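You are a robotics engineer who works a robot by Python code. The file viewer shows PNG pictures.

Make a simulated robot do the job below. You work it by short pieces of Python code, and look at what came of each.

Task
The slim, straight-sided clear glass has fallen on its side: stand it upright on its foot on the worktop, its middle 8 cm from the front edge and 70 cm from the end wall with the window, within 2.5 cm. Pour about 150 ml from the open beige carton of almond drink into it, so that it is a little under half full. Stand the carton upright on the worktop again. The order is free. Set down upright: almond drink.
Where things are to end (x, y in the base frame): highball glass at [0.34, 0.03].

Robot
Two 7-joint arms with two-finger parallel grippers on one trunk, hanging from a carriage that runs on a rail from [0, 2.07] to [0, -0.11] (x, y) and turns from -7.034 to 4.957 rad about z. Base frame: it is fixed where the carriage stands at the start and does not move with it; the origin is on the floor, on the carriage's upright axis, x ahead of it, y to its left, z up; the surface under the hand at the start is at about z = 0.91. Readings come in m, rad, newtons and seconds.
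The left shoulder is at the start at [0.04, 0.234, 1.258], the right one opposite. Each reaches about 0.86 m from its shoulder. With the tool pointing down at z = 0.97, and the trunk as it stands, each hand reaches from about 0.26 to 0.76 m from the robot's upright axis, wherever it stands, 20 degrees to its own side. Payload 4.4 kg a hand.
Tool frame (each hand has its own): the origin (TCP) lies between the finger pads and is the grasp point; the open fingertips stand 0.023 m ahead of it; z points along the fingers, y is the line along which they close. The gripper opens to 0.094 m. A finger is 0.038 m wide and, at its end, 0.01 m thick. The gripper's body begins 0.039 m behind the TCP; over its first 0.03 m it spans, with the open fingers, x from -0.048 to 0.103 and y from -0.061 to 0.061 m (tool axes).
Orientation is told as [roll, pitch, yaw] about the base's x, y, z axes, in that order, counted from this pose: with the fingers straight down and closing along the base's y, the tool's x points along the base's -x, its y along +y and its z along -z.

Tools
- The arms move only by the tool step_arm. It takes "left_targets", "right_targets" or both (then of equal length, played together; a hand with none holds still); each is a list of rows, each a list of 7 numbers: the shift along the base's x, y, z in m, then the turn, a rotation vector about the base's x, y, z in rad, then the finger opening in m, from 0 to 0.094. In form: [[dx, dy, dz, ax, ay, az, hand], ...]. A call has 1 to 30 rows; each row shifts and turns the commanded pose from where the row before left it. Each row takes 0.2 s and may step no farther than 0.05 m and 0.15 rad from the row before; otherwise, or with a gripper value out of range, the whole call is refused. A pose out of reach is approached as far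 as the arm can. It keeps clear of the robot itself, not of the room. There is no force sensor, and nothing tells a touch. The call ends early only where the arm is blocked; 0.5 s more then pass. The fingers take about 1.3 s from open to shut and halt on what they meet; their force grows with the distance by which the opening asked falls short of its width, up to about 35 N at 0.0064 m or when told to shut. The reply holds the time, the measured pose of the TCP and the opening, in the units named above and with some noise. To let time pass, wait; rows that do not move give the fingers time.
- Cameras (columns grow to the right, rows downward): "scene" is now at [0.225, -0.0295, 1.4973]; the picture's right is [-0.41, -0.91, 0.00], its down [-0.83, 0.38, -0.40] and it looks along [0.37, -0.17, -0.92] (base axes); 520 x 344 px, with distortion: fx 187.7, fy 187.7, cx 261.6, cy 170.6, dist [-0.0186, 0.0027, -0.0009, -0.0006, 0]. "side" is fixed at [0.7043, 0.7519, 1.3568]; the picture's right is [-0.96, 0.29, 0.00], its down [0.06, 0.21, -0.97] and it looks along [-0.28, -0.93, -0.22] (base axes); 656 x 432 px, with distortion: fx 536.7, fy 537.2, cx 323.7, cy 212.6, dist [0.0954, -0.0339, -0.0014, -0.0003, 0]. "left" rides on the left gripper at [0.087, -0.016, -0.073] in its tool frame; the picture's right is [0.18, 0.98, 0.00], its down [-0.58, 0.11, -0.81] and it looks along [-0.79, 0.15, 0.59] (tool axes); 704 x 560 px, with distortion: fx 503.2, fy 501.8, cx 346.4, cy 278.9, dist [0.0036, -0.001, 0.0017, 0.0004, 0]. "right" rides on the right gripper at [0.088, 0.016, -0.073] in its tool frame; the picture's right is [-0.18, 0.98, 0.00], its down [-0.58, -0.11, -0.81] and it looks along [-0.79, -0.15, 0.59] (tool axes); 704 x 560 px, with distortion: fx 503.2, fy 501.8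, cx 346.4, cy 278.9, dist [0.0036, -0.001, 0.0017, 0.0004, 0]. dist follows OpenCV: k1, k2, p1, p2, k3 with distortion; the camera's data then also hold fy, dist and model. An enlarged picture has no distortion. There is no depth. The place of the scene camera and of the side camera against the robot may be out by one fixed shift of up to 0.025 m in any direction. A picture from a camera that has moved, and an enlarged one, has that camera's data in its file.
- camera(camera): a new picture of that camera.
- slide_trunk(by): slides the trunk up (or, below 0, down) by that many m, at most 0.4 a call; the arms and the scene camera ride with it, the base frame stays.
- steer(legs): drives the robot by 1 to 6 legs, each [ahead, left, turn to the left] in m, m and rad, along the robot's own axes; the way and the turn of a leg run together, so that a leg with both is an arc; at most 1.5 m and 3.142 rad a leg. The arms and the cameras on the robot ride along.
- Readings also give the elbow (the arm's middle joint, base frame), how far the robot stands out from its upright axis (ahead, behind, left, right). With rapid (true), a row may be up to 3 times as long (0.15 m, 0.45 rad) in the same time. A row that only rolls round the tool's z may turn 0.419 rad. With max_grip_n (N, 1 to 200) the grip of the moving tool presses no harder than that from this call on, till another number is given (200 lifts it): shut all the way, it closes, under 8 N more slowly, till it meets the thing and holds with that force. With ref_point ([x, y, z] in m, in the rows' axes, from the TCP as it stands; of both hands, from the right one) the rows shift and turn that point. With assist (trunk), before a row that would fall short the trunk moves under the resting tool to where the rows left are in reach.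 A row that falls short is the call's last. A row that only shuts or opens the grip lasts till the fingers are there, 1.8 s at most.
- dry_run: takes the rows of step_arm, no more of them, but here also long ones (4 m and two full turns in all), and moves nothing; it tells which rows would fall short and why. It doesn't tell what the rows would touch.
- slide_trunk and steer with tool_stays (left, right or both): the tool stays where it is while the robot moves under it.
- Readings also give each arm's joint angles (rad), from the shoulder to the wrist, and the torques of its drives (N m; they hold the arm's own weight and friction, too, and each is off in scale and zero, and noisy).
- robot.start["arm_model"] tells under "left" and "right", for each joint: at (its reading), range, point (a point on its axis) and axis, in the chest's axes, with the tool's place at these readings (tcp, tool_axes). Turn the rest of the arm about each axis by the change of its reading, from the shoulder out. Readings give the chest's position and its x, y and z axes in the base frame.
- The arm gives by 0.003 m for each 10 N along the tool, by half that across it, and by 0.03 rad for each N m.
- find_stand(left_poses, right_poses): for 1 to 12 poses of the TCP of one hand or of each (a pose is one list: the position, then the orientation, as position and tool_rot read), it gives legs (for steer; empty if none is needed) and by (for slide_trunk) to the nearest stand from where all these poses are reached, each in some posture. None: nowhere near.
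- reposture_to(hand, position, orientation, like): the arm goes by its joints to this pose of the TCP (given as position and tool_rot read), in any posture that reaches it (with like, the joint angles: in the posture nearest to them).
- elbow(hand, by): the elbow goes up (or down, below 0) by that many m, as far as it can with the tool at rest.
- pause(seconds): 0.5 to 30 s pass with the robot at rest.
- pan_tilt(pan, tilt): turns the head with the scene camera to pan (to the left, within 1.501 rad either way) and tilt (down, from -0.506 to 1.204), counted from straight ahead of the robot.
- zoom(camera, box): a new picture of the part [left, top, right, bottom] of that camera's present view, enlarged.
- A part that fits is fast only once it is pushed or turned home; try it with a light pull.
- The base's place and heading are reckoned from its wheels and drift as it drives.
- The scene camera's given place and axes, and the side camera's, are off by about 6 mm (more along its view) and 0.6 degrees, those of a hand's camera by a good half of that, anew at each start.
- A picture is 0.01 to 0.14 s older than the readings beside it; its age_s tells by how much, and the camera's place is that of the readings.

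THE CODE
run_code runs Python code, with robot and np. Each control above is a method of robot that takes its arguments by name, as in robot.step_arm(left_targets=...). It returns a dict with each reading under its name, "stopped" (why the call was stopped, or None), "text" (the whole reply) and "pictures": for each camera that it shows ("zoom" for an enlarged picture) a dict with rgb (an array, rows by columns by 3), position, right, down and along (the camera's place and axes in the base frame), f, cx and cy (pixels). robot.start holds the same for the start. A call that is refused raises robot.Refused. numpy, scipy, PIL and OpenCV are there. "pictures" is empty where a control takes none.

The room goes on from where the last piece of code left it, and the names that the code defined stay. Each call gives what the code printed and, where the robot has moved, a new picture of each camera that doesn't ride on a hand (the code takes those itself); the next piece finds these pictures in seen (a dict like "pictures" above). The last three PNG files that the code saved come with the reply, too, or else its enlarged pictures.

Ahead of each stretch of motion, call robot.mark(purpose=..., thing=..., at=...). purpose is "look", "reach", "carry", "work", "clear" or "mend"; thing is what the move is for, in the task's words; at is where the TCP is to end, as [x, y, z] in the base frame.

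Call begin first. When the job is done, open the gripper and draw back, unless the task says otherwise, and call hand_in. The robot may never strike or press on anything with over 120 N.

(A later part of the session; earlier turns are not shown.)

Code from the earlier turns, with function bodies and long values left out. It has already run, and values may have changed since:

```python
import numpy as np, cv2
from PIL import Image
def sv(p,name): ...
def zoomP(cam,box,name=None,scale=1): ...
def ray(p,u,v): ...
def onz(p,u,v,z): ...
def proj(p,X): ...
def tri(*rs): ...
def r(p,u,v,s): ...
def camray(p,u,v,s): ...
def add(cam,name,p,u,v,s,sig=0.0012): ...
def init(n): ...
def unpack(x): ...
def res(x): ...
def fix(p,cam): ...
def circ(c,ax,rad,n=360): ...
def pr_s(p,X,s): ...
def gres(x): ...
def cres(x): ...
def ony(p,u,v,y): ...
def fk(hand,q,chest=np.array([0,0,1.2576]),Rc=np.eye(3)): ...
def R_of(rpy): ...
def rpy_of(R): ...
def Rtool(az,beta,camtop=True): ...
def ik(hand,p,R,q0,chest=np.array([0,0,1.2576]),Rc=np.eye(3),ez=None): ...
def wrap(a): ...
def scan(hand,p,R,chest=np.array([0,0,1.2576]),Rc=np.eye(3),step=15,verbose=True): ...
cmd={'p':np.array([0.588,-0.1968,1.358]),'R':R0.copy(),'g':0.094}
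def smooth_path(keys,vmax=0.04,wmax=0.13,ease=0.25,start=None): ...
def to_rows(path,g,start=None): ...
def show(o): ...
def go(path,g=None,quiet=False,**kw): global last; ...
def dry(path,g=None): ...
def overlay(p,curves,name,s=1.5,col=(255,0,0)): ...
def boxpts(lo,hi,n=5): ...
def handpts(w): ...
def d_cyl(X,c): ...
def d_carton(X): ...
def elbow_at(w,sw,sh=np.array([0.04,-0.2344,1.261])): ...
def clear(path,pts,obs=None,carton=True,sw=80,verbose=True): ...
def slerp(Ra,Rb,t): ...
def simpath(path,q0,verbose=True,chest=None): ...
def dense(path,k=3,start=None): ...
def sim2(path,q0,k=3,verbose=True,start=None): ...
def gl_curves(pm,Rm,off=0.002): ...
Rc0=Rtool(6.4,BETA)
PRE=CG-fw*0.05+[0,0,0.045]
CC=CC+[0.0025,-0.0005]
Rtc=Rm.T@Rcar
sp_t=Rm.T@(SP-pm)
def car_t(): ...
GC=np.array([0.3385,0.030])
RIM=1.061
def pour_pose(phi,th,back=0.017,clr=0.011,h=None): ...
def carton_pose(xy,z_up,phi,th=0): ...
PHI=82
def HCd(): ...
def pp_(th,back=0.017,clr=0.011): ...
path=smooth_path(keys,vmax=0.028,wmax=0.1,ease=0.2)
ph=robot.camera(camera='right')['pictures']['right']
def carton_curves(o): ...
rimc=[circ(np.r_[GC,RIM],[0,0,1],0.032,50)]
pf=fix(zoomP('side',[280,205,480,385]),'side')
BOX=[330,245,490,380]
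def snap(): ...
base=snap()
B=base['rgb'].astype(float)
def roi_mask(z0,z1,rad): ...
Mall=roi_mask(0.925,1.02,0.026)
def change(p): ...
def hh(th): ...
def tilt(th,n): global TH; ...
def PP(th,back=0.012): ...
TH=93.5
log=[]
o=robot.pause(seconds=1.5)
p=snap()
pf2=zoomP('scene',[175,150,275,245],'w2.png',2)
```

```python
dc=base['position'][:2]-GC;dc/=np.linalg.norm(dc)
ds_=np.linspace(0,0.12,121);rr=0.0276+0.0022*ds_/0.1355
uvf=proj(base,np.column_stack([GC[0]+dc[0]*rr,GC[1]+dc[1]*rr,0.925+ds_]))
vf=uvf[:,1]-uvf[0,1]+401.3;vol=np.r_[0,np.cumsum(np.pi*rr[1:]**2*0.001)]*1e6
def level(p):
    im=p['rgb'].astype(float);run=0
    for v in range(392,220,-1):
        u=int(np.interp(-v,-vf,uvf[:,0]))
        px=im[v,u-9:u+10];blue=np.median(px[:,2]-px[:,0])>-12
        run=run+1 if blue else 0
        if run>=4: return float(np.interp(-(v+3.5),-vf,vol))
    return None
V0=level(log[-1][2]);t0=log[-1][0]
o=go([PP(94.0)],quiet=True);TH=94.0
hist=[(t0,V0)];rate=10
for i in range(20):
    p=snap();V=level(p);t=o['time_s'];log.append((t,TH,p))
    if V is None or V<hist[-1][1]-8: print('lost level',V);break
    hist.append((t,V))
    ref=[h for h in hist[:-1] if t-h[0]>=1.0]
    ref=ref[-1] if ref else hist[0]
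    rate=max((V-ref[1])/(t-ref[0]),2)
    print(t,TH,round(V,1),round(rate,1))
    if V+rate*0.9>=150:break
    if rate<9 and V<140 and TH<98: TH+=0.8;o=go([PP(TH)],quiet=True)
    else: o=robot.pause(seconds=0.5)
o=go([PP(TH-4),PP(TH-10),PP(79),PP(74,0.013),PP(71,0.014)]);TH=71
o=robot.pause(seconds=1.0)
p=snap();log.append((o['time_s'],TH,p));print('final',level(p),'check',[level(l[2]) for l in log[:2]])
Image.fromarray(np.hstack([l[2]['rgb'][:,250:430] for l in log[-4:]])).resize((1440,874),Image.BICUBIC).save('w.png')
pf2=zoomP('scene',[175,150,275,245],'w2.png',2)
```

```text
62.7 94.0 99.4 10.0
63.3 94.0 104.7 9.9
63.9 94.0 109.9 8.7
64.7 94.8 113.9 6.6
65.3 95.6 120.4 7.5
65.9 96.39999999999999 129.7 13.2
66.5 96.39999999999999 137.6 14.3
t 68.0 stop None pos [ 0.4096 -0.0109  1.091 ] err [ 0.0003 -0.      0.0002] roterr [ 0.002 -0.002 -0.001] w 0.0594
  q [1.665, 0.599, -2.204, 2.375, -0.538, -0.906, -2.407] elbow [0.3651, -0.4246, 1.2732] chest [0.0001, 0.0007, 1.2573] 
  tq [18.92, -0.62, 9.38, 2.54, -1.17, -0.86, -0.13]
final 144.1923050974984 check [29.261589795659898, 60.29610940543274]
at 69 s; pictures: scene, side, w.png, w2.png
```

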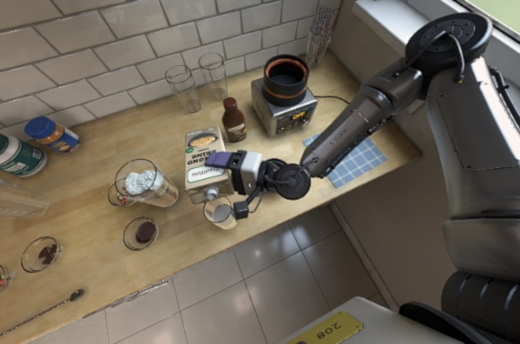

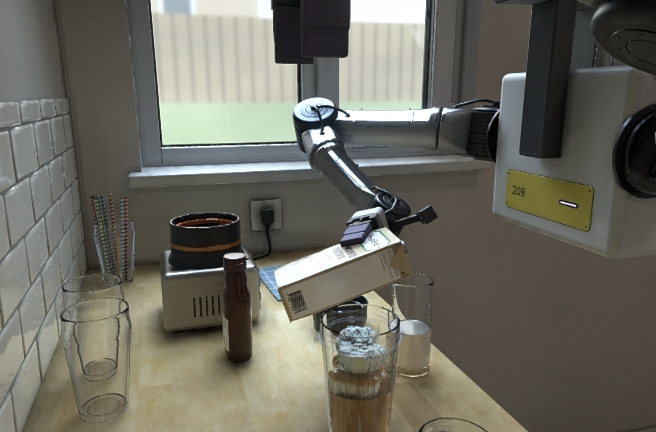

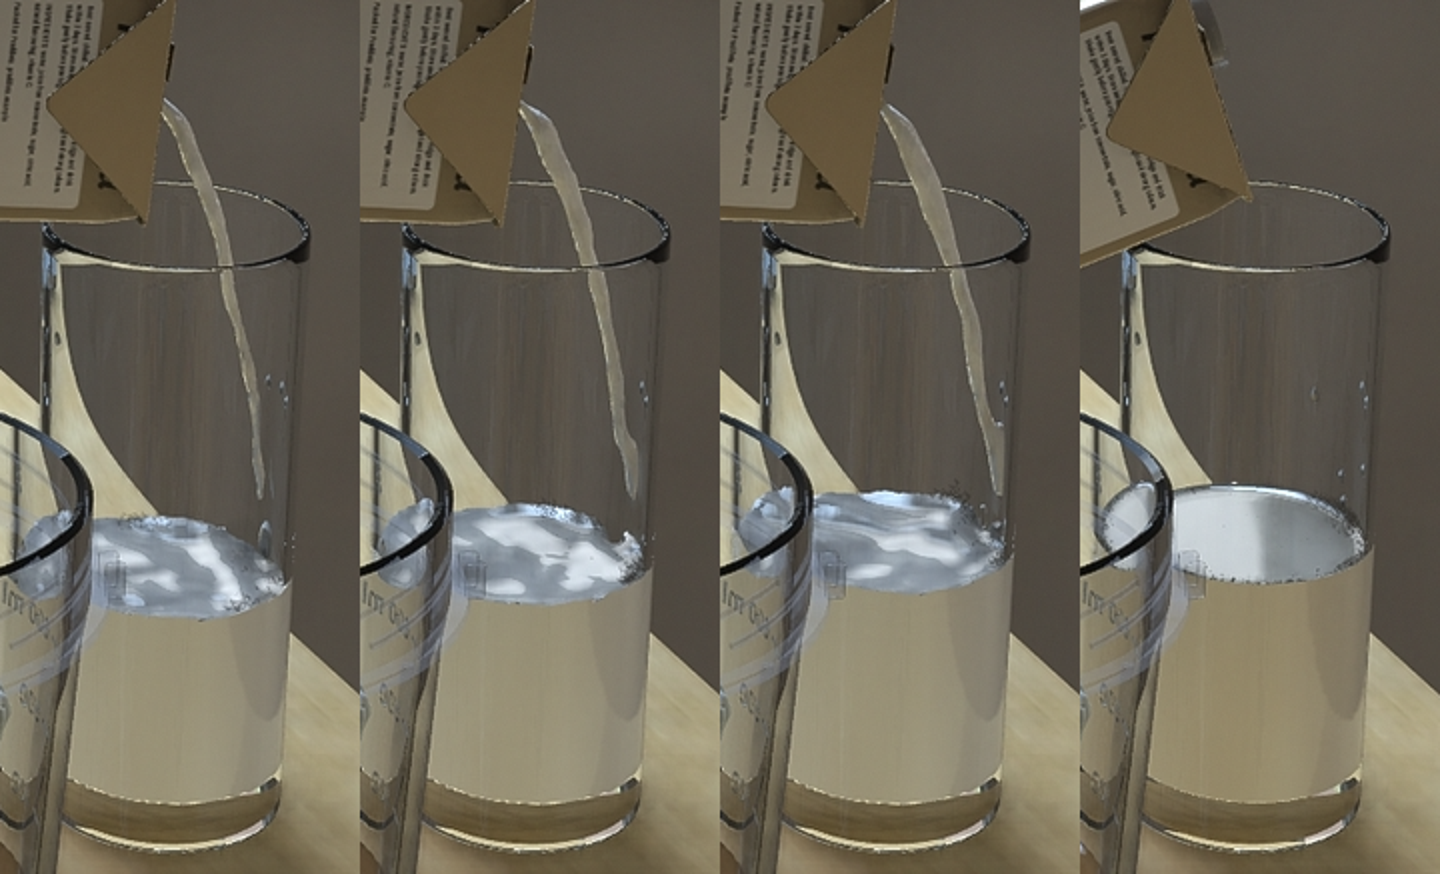

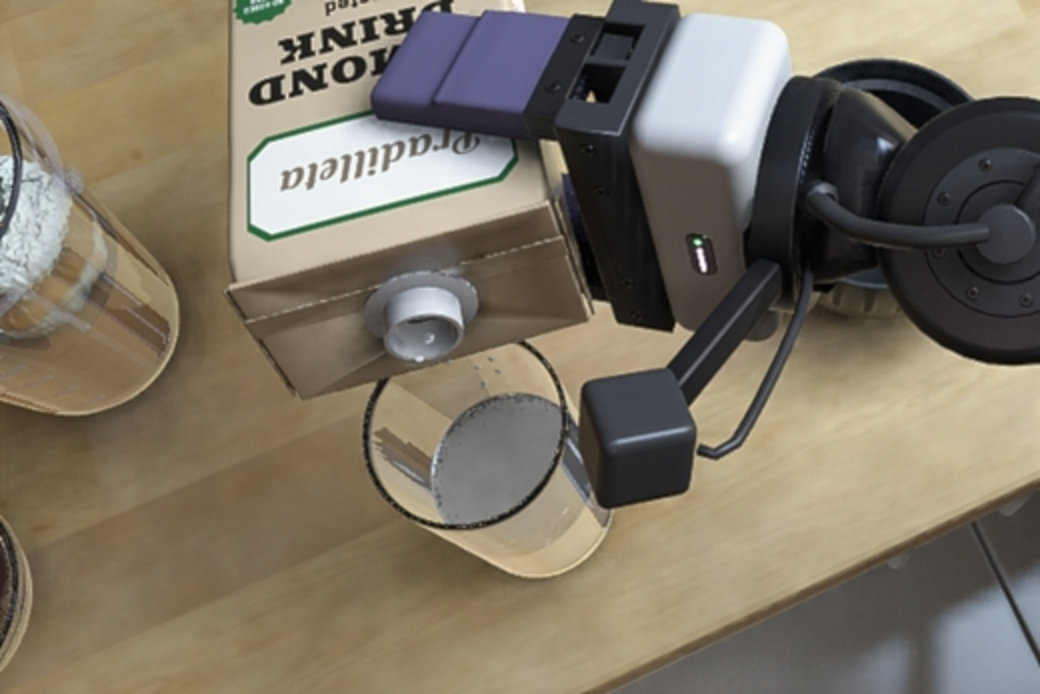

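```python
qn=np.array(o['right_joint angles']);CH=np.array(o['chest position'])*[0,0,1]
keys=[pour_pose(PHI,60,back=0.024,h=0.062),pour_pose(PHI,46,back=0.04,h=0.08),carton_pose([0.415,0.02],0.068,PHI,27),carton_pose([0.485,0.015],0.09,PHI-12,8),carton_pose([0.60,0.05],0.09,40),carton_pose([0.705,0.12],0.062,14),carton_pose(CC,0.014,6.4)]
path=smooth_path(keys,vmax=0.031,wmax=0.115,ease=0.15)
print(len(path));w=clear(path,HCd(),carton=False,sw=110)
s=sim2(path,qn,k=2,verbose=False);print(max(x[0][3] for x in s),s[-1])
t=dry(path);print(t)
END=carton_pose(CC,0,6.4);print(END[0])
if len(path)<=30 and 'every row' in t and min(v[0] for v in w.values())>=0.0115:
    robot.mark(purpose='carry',thing='carton of almond drink',at=[float(x) for x in END[0]])
    o=go(path)
    ph=robot.camera(camera='right')['pictures']['right'];sv(ph,'r.png')
    if o['stopped'] is None:
        o=go([(END[0]+[0,0,dz],END[1]) for dz in(0.008,0.003,0.0,-0.0015)])
        pf=fix(zoomP('side',[70,220,410,432],'w.png',1.7),'side')
```

```text
25
{'cup': (0.029, 24), 'sauce': (0.037, 0), 'blade': (0.085, 9), 'pint1': (0.06, 19), 'pint2': (0.168, 18), 'bowl': (0.177, 8), 'bowl2': (0.15, 24), 'blender': (0.114, 12), 'glass': (0.015, 0), 'lugs': (0.041, 24), 'table': (0.014, 24), 'wall': (0.076, 24)}
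2.378577234319641 (array([ 1.5835, -0.2501, -2.0426,  0.8788,  0.7235, -0.8728, -1.5345]), np.float64(0.0), 0.0, array([ 0.3961, -0.1147,  1.2476]), array([0.5711, 0.1418, 1.145 ]))
every row is in reach
[0.7105 0.1577 1.0501]
t 74.8 stop None pos [0.71   0.1567 1.0648] err [-0.0005 -0.001   0.0007] roterr [ 0.004 -0.001 -0.004] w 0.0594
  q [1.578, -0.246, -2.03, 0.883, 0.709, -0.881, -1.531] elbow [0.3967, -0.1177, 1.2461] chest [-0.0, 0.0007, 1.2573] 
  tq [27.58, 1.09, 7.61, -3.32, -0.97, -0.41, 0.01]
t 76.0 stop None pos [0.7105 0.1585 1.0494] err [0.     0.0008 0.0008] roterr [ 0.003 -0.003 -0.001] w 0.0594
  q [1.548, -0.257, -2.04, 0.853, 0.686, -0.864, -1.522] elbow [0.3946, -0.1149, 1.2358] chest [0.0001, 0.0006, 1.2573] 
  tq [26.7, 1.08, 6.47, -3.34, -1.04, -0.35, 0.11]
at 76 s; pictures: scene, side, r.png, w.png
```

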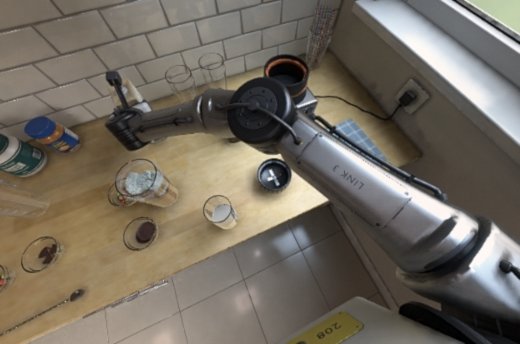

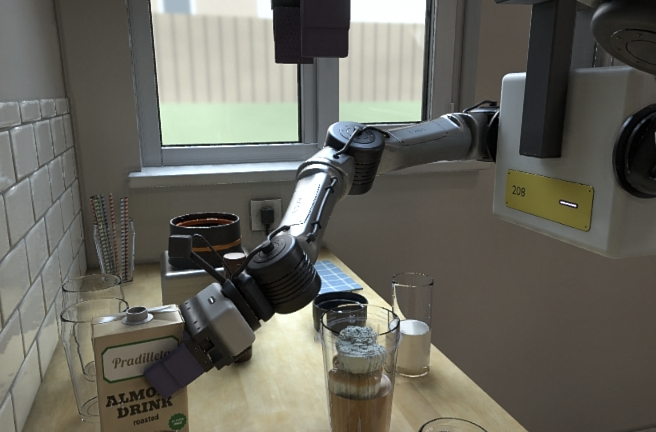

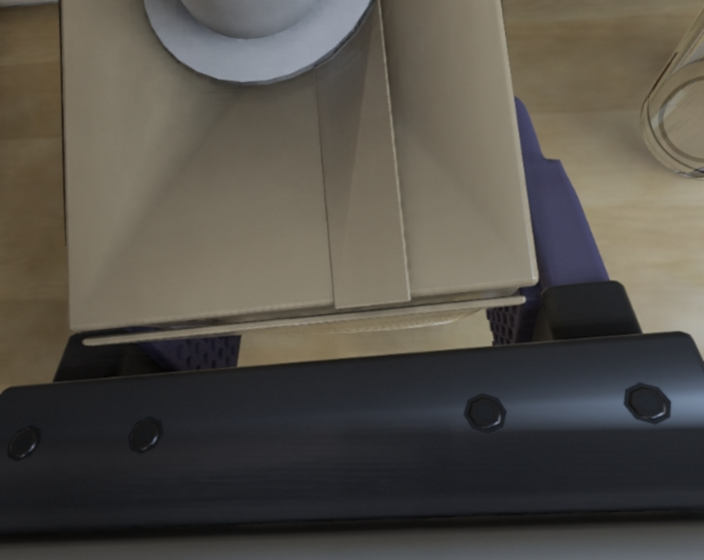

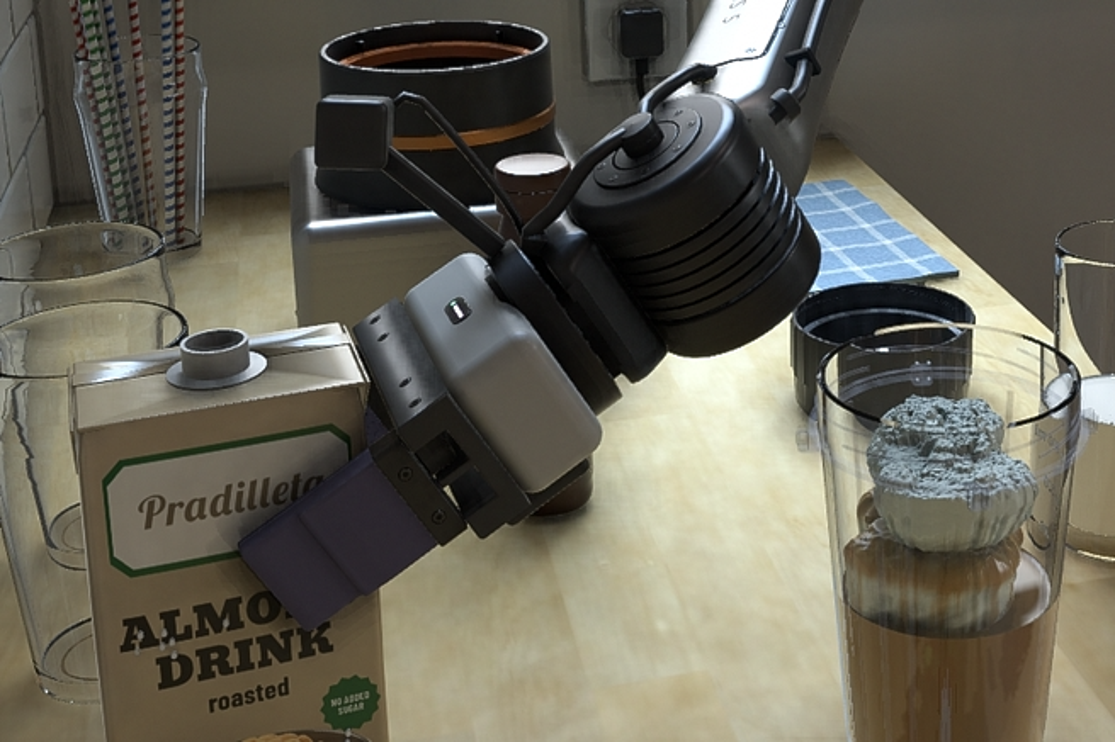

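```python
AW=np.array([0.58,0.03,1.21])
path=smooth_path([(PRE+[0,0,0.008],Rc0),(AW,Rtool(22,32))],vmax=0.035,wmax=0.1,ease=0.25)
w=clear(path,handpts(0.094),sw=110);print(dry(path,0.094))
robot.mark(purpose='clear',thing='carton of almond drink',at=[float(x) for x in AW])
o=go([(cmd['p'],cmd['R'])],g=0.094,max_grip_n=200)
if o['right_gripper_width']>0.088: o=go(path)
p=snap();print('level ml',level(p))
pf=fix(zoomP('side',[340,260,500,400]),'side')
overlay(pf,[circ([0.34,0.03,0.911],[0,0,1],0.0298,60)],'w.png',1.6)
pf2=zoomP('scene',[90,60,320,270],'w2.png',2.4)
pf3=zoomP('scene',[185,180,265,245],'w3.png',2)
```

```text
{'cup': (0.019, 0), 'sauce': (0.105, 7), 'blade': (0.202, 0), 'pint1': (0.069, 0), 'pint2': (0.18, 0), 'bowl': (0.19, 0), 'bowl2': (0.142, 0), 'blender': (0.157, 0), 'glass': (0.121, 0), 'lugs': (0.032, 0), 'carton': (0.016, 1), 'table': (0.12, 0), 'wall': (0.129, 0)}
every row is in reach
t 77.7 stop None pos [0.7096 0.1574 1.0485] err [-0.0009 -0.0003 -0.0001] roterr [-0.    -0.    -0.003] w 0.0941
  q [1.546, -0.257, -2.039, 0.855, 0.688, -0.867, -1.525] elbow [0.3949, -0.111, 1.2343] chest [0.0003, 0.0006, 1.2573] 
  tq [24.34, -0.28, 5.91, -2.5, -0.7, -0.37, 0.06]
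t 79.9 stop None pos [0.581  0.0308 1.2096] err [ 0.001   0.0008 -0.0004] roterr [ 0.002 -0.003 -0.001] w 0.0941
  q [1.99, 0.316, -1.96, 1.876, 0.773, -0.951, -1.529] elbow [0.3747, -0.3231, 1.3953] chest [0.0004, 0.0007, 1.2563] 
  tq [21.65, 0.92, 8.59, -3.11, -0.82, -0.19, 0.02]
level ml 142.86900642533155
at 80 s; pictures: scene, side, w.png, w2.png, w3.png
```

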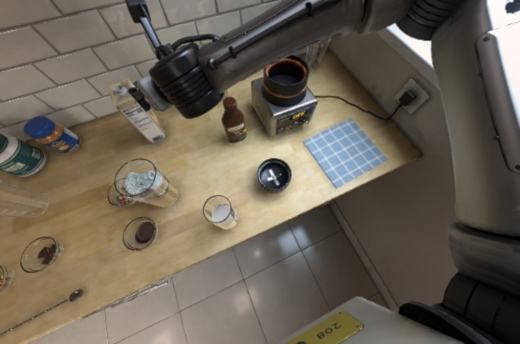

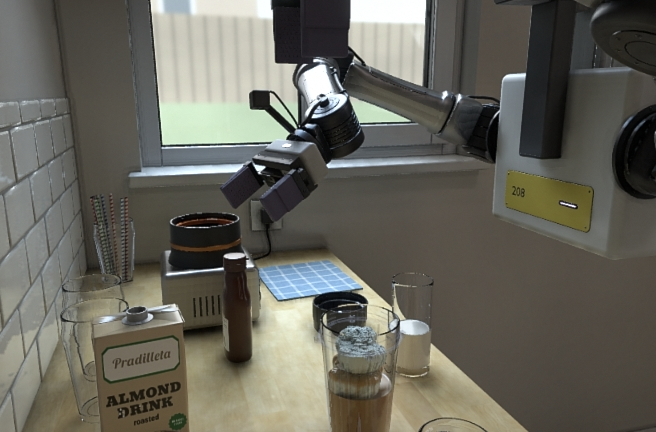

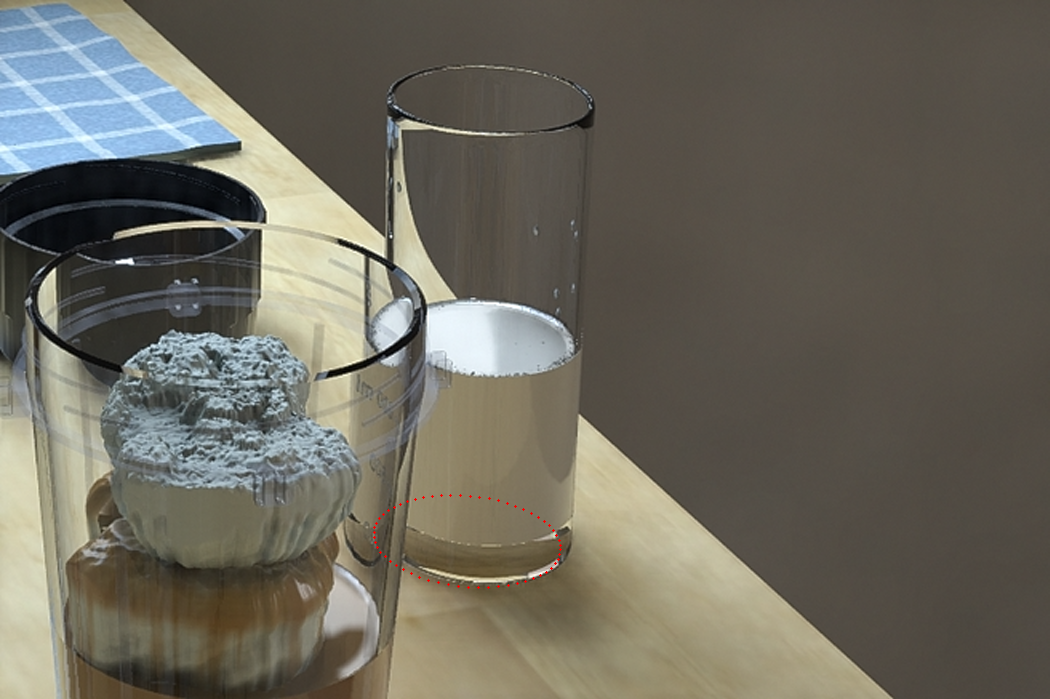

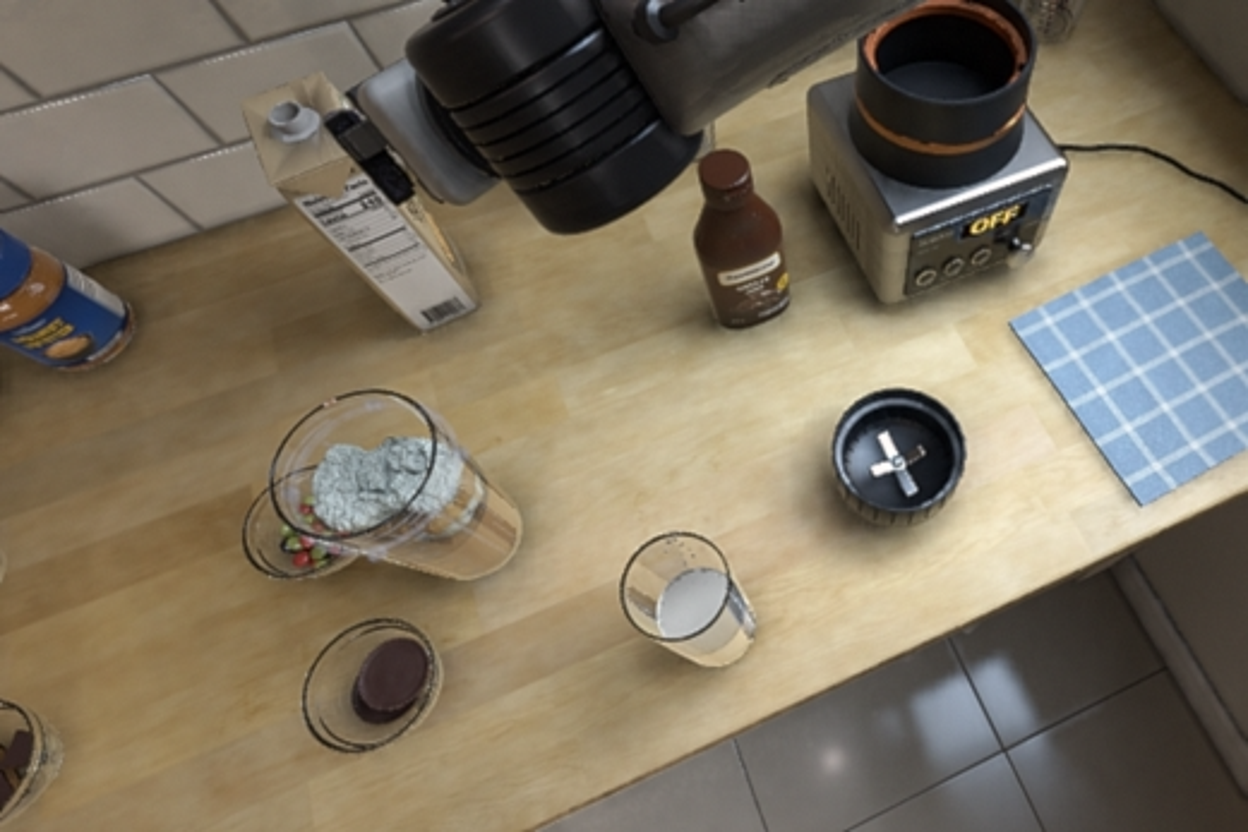

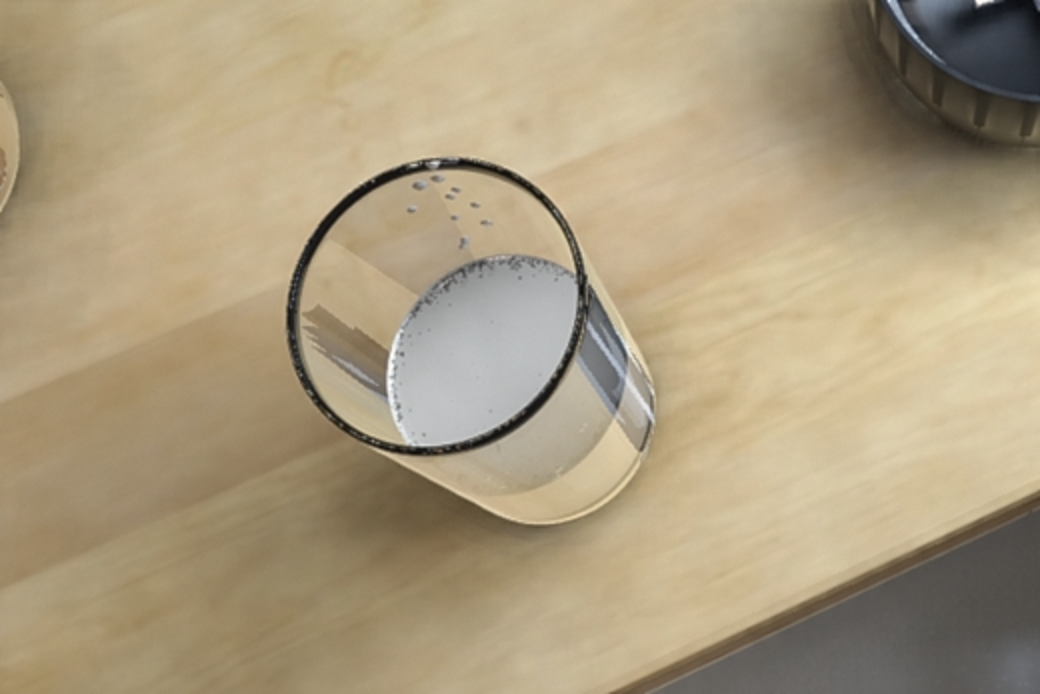

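Request:
hand_in()

```text
Handed in.
```

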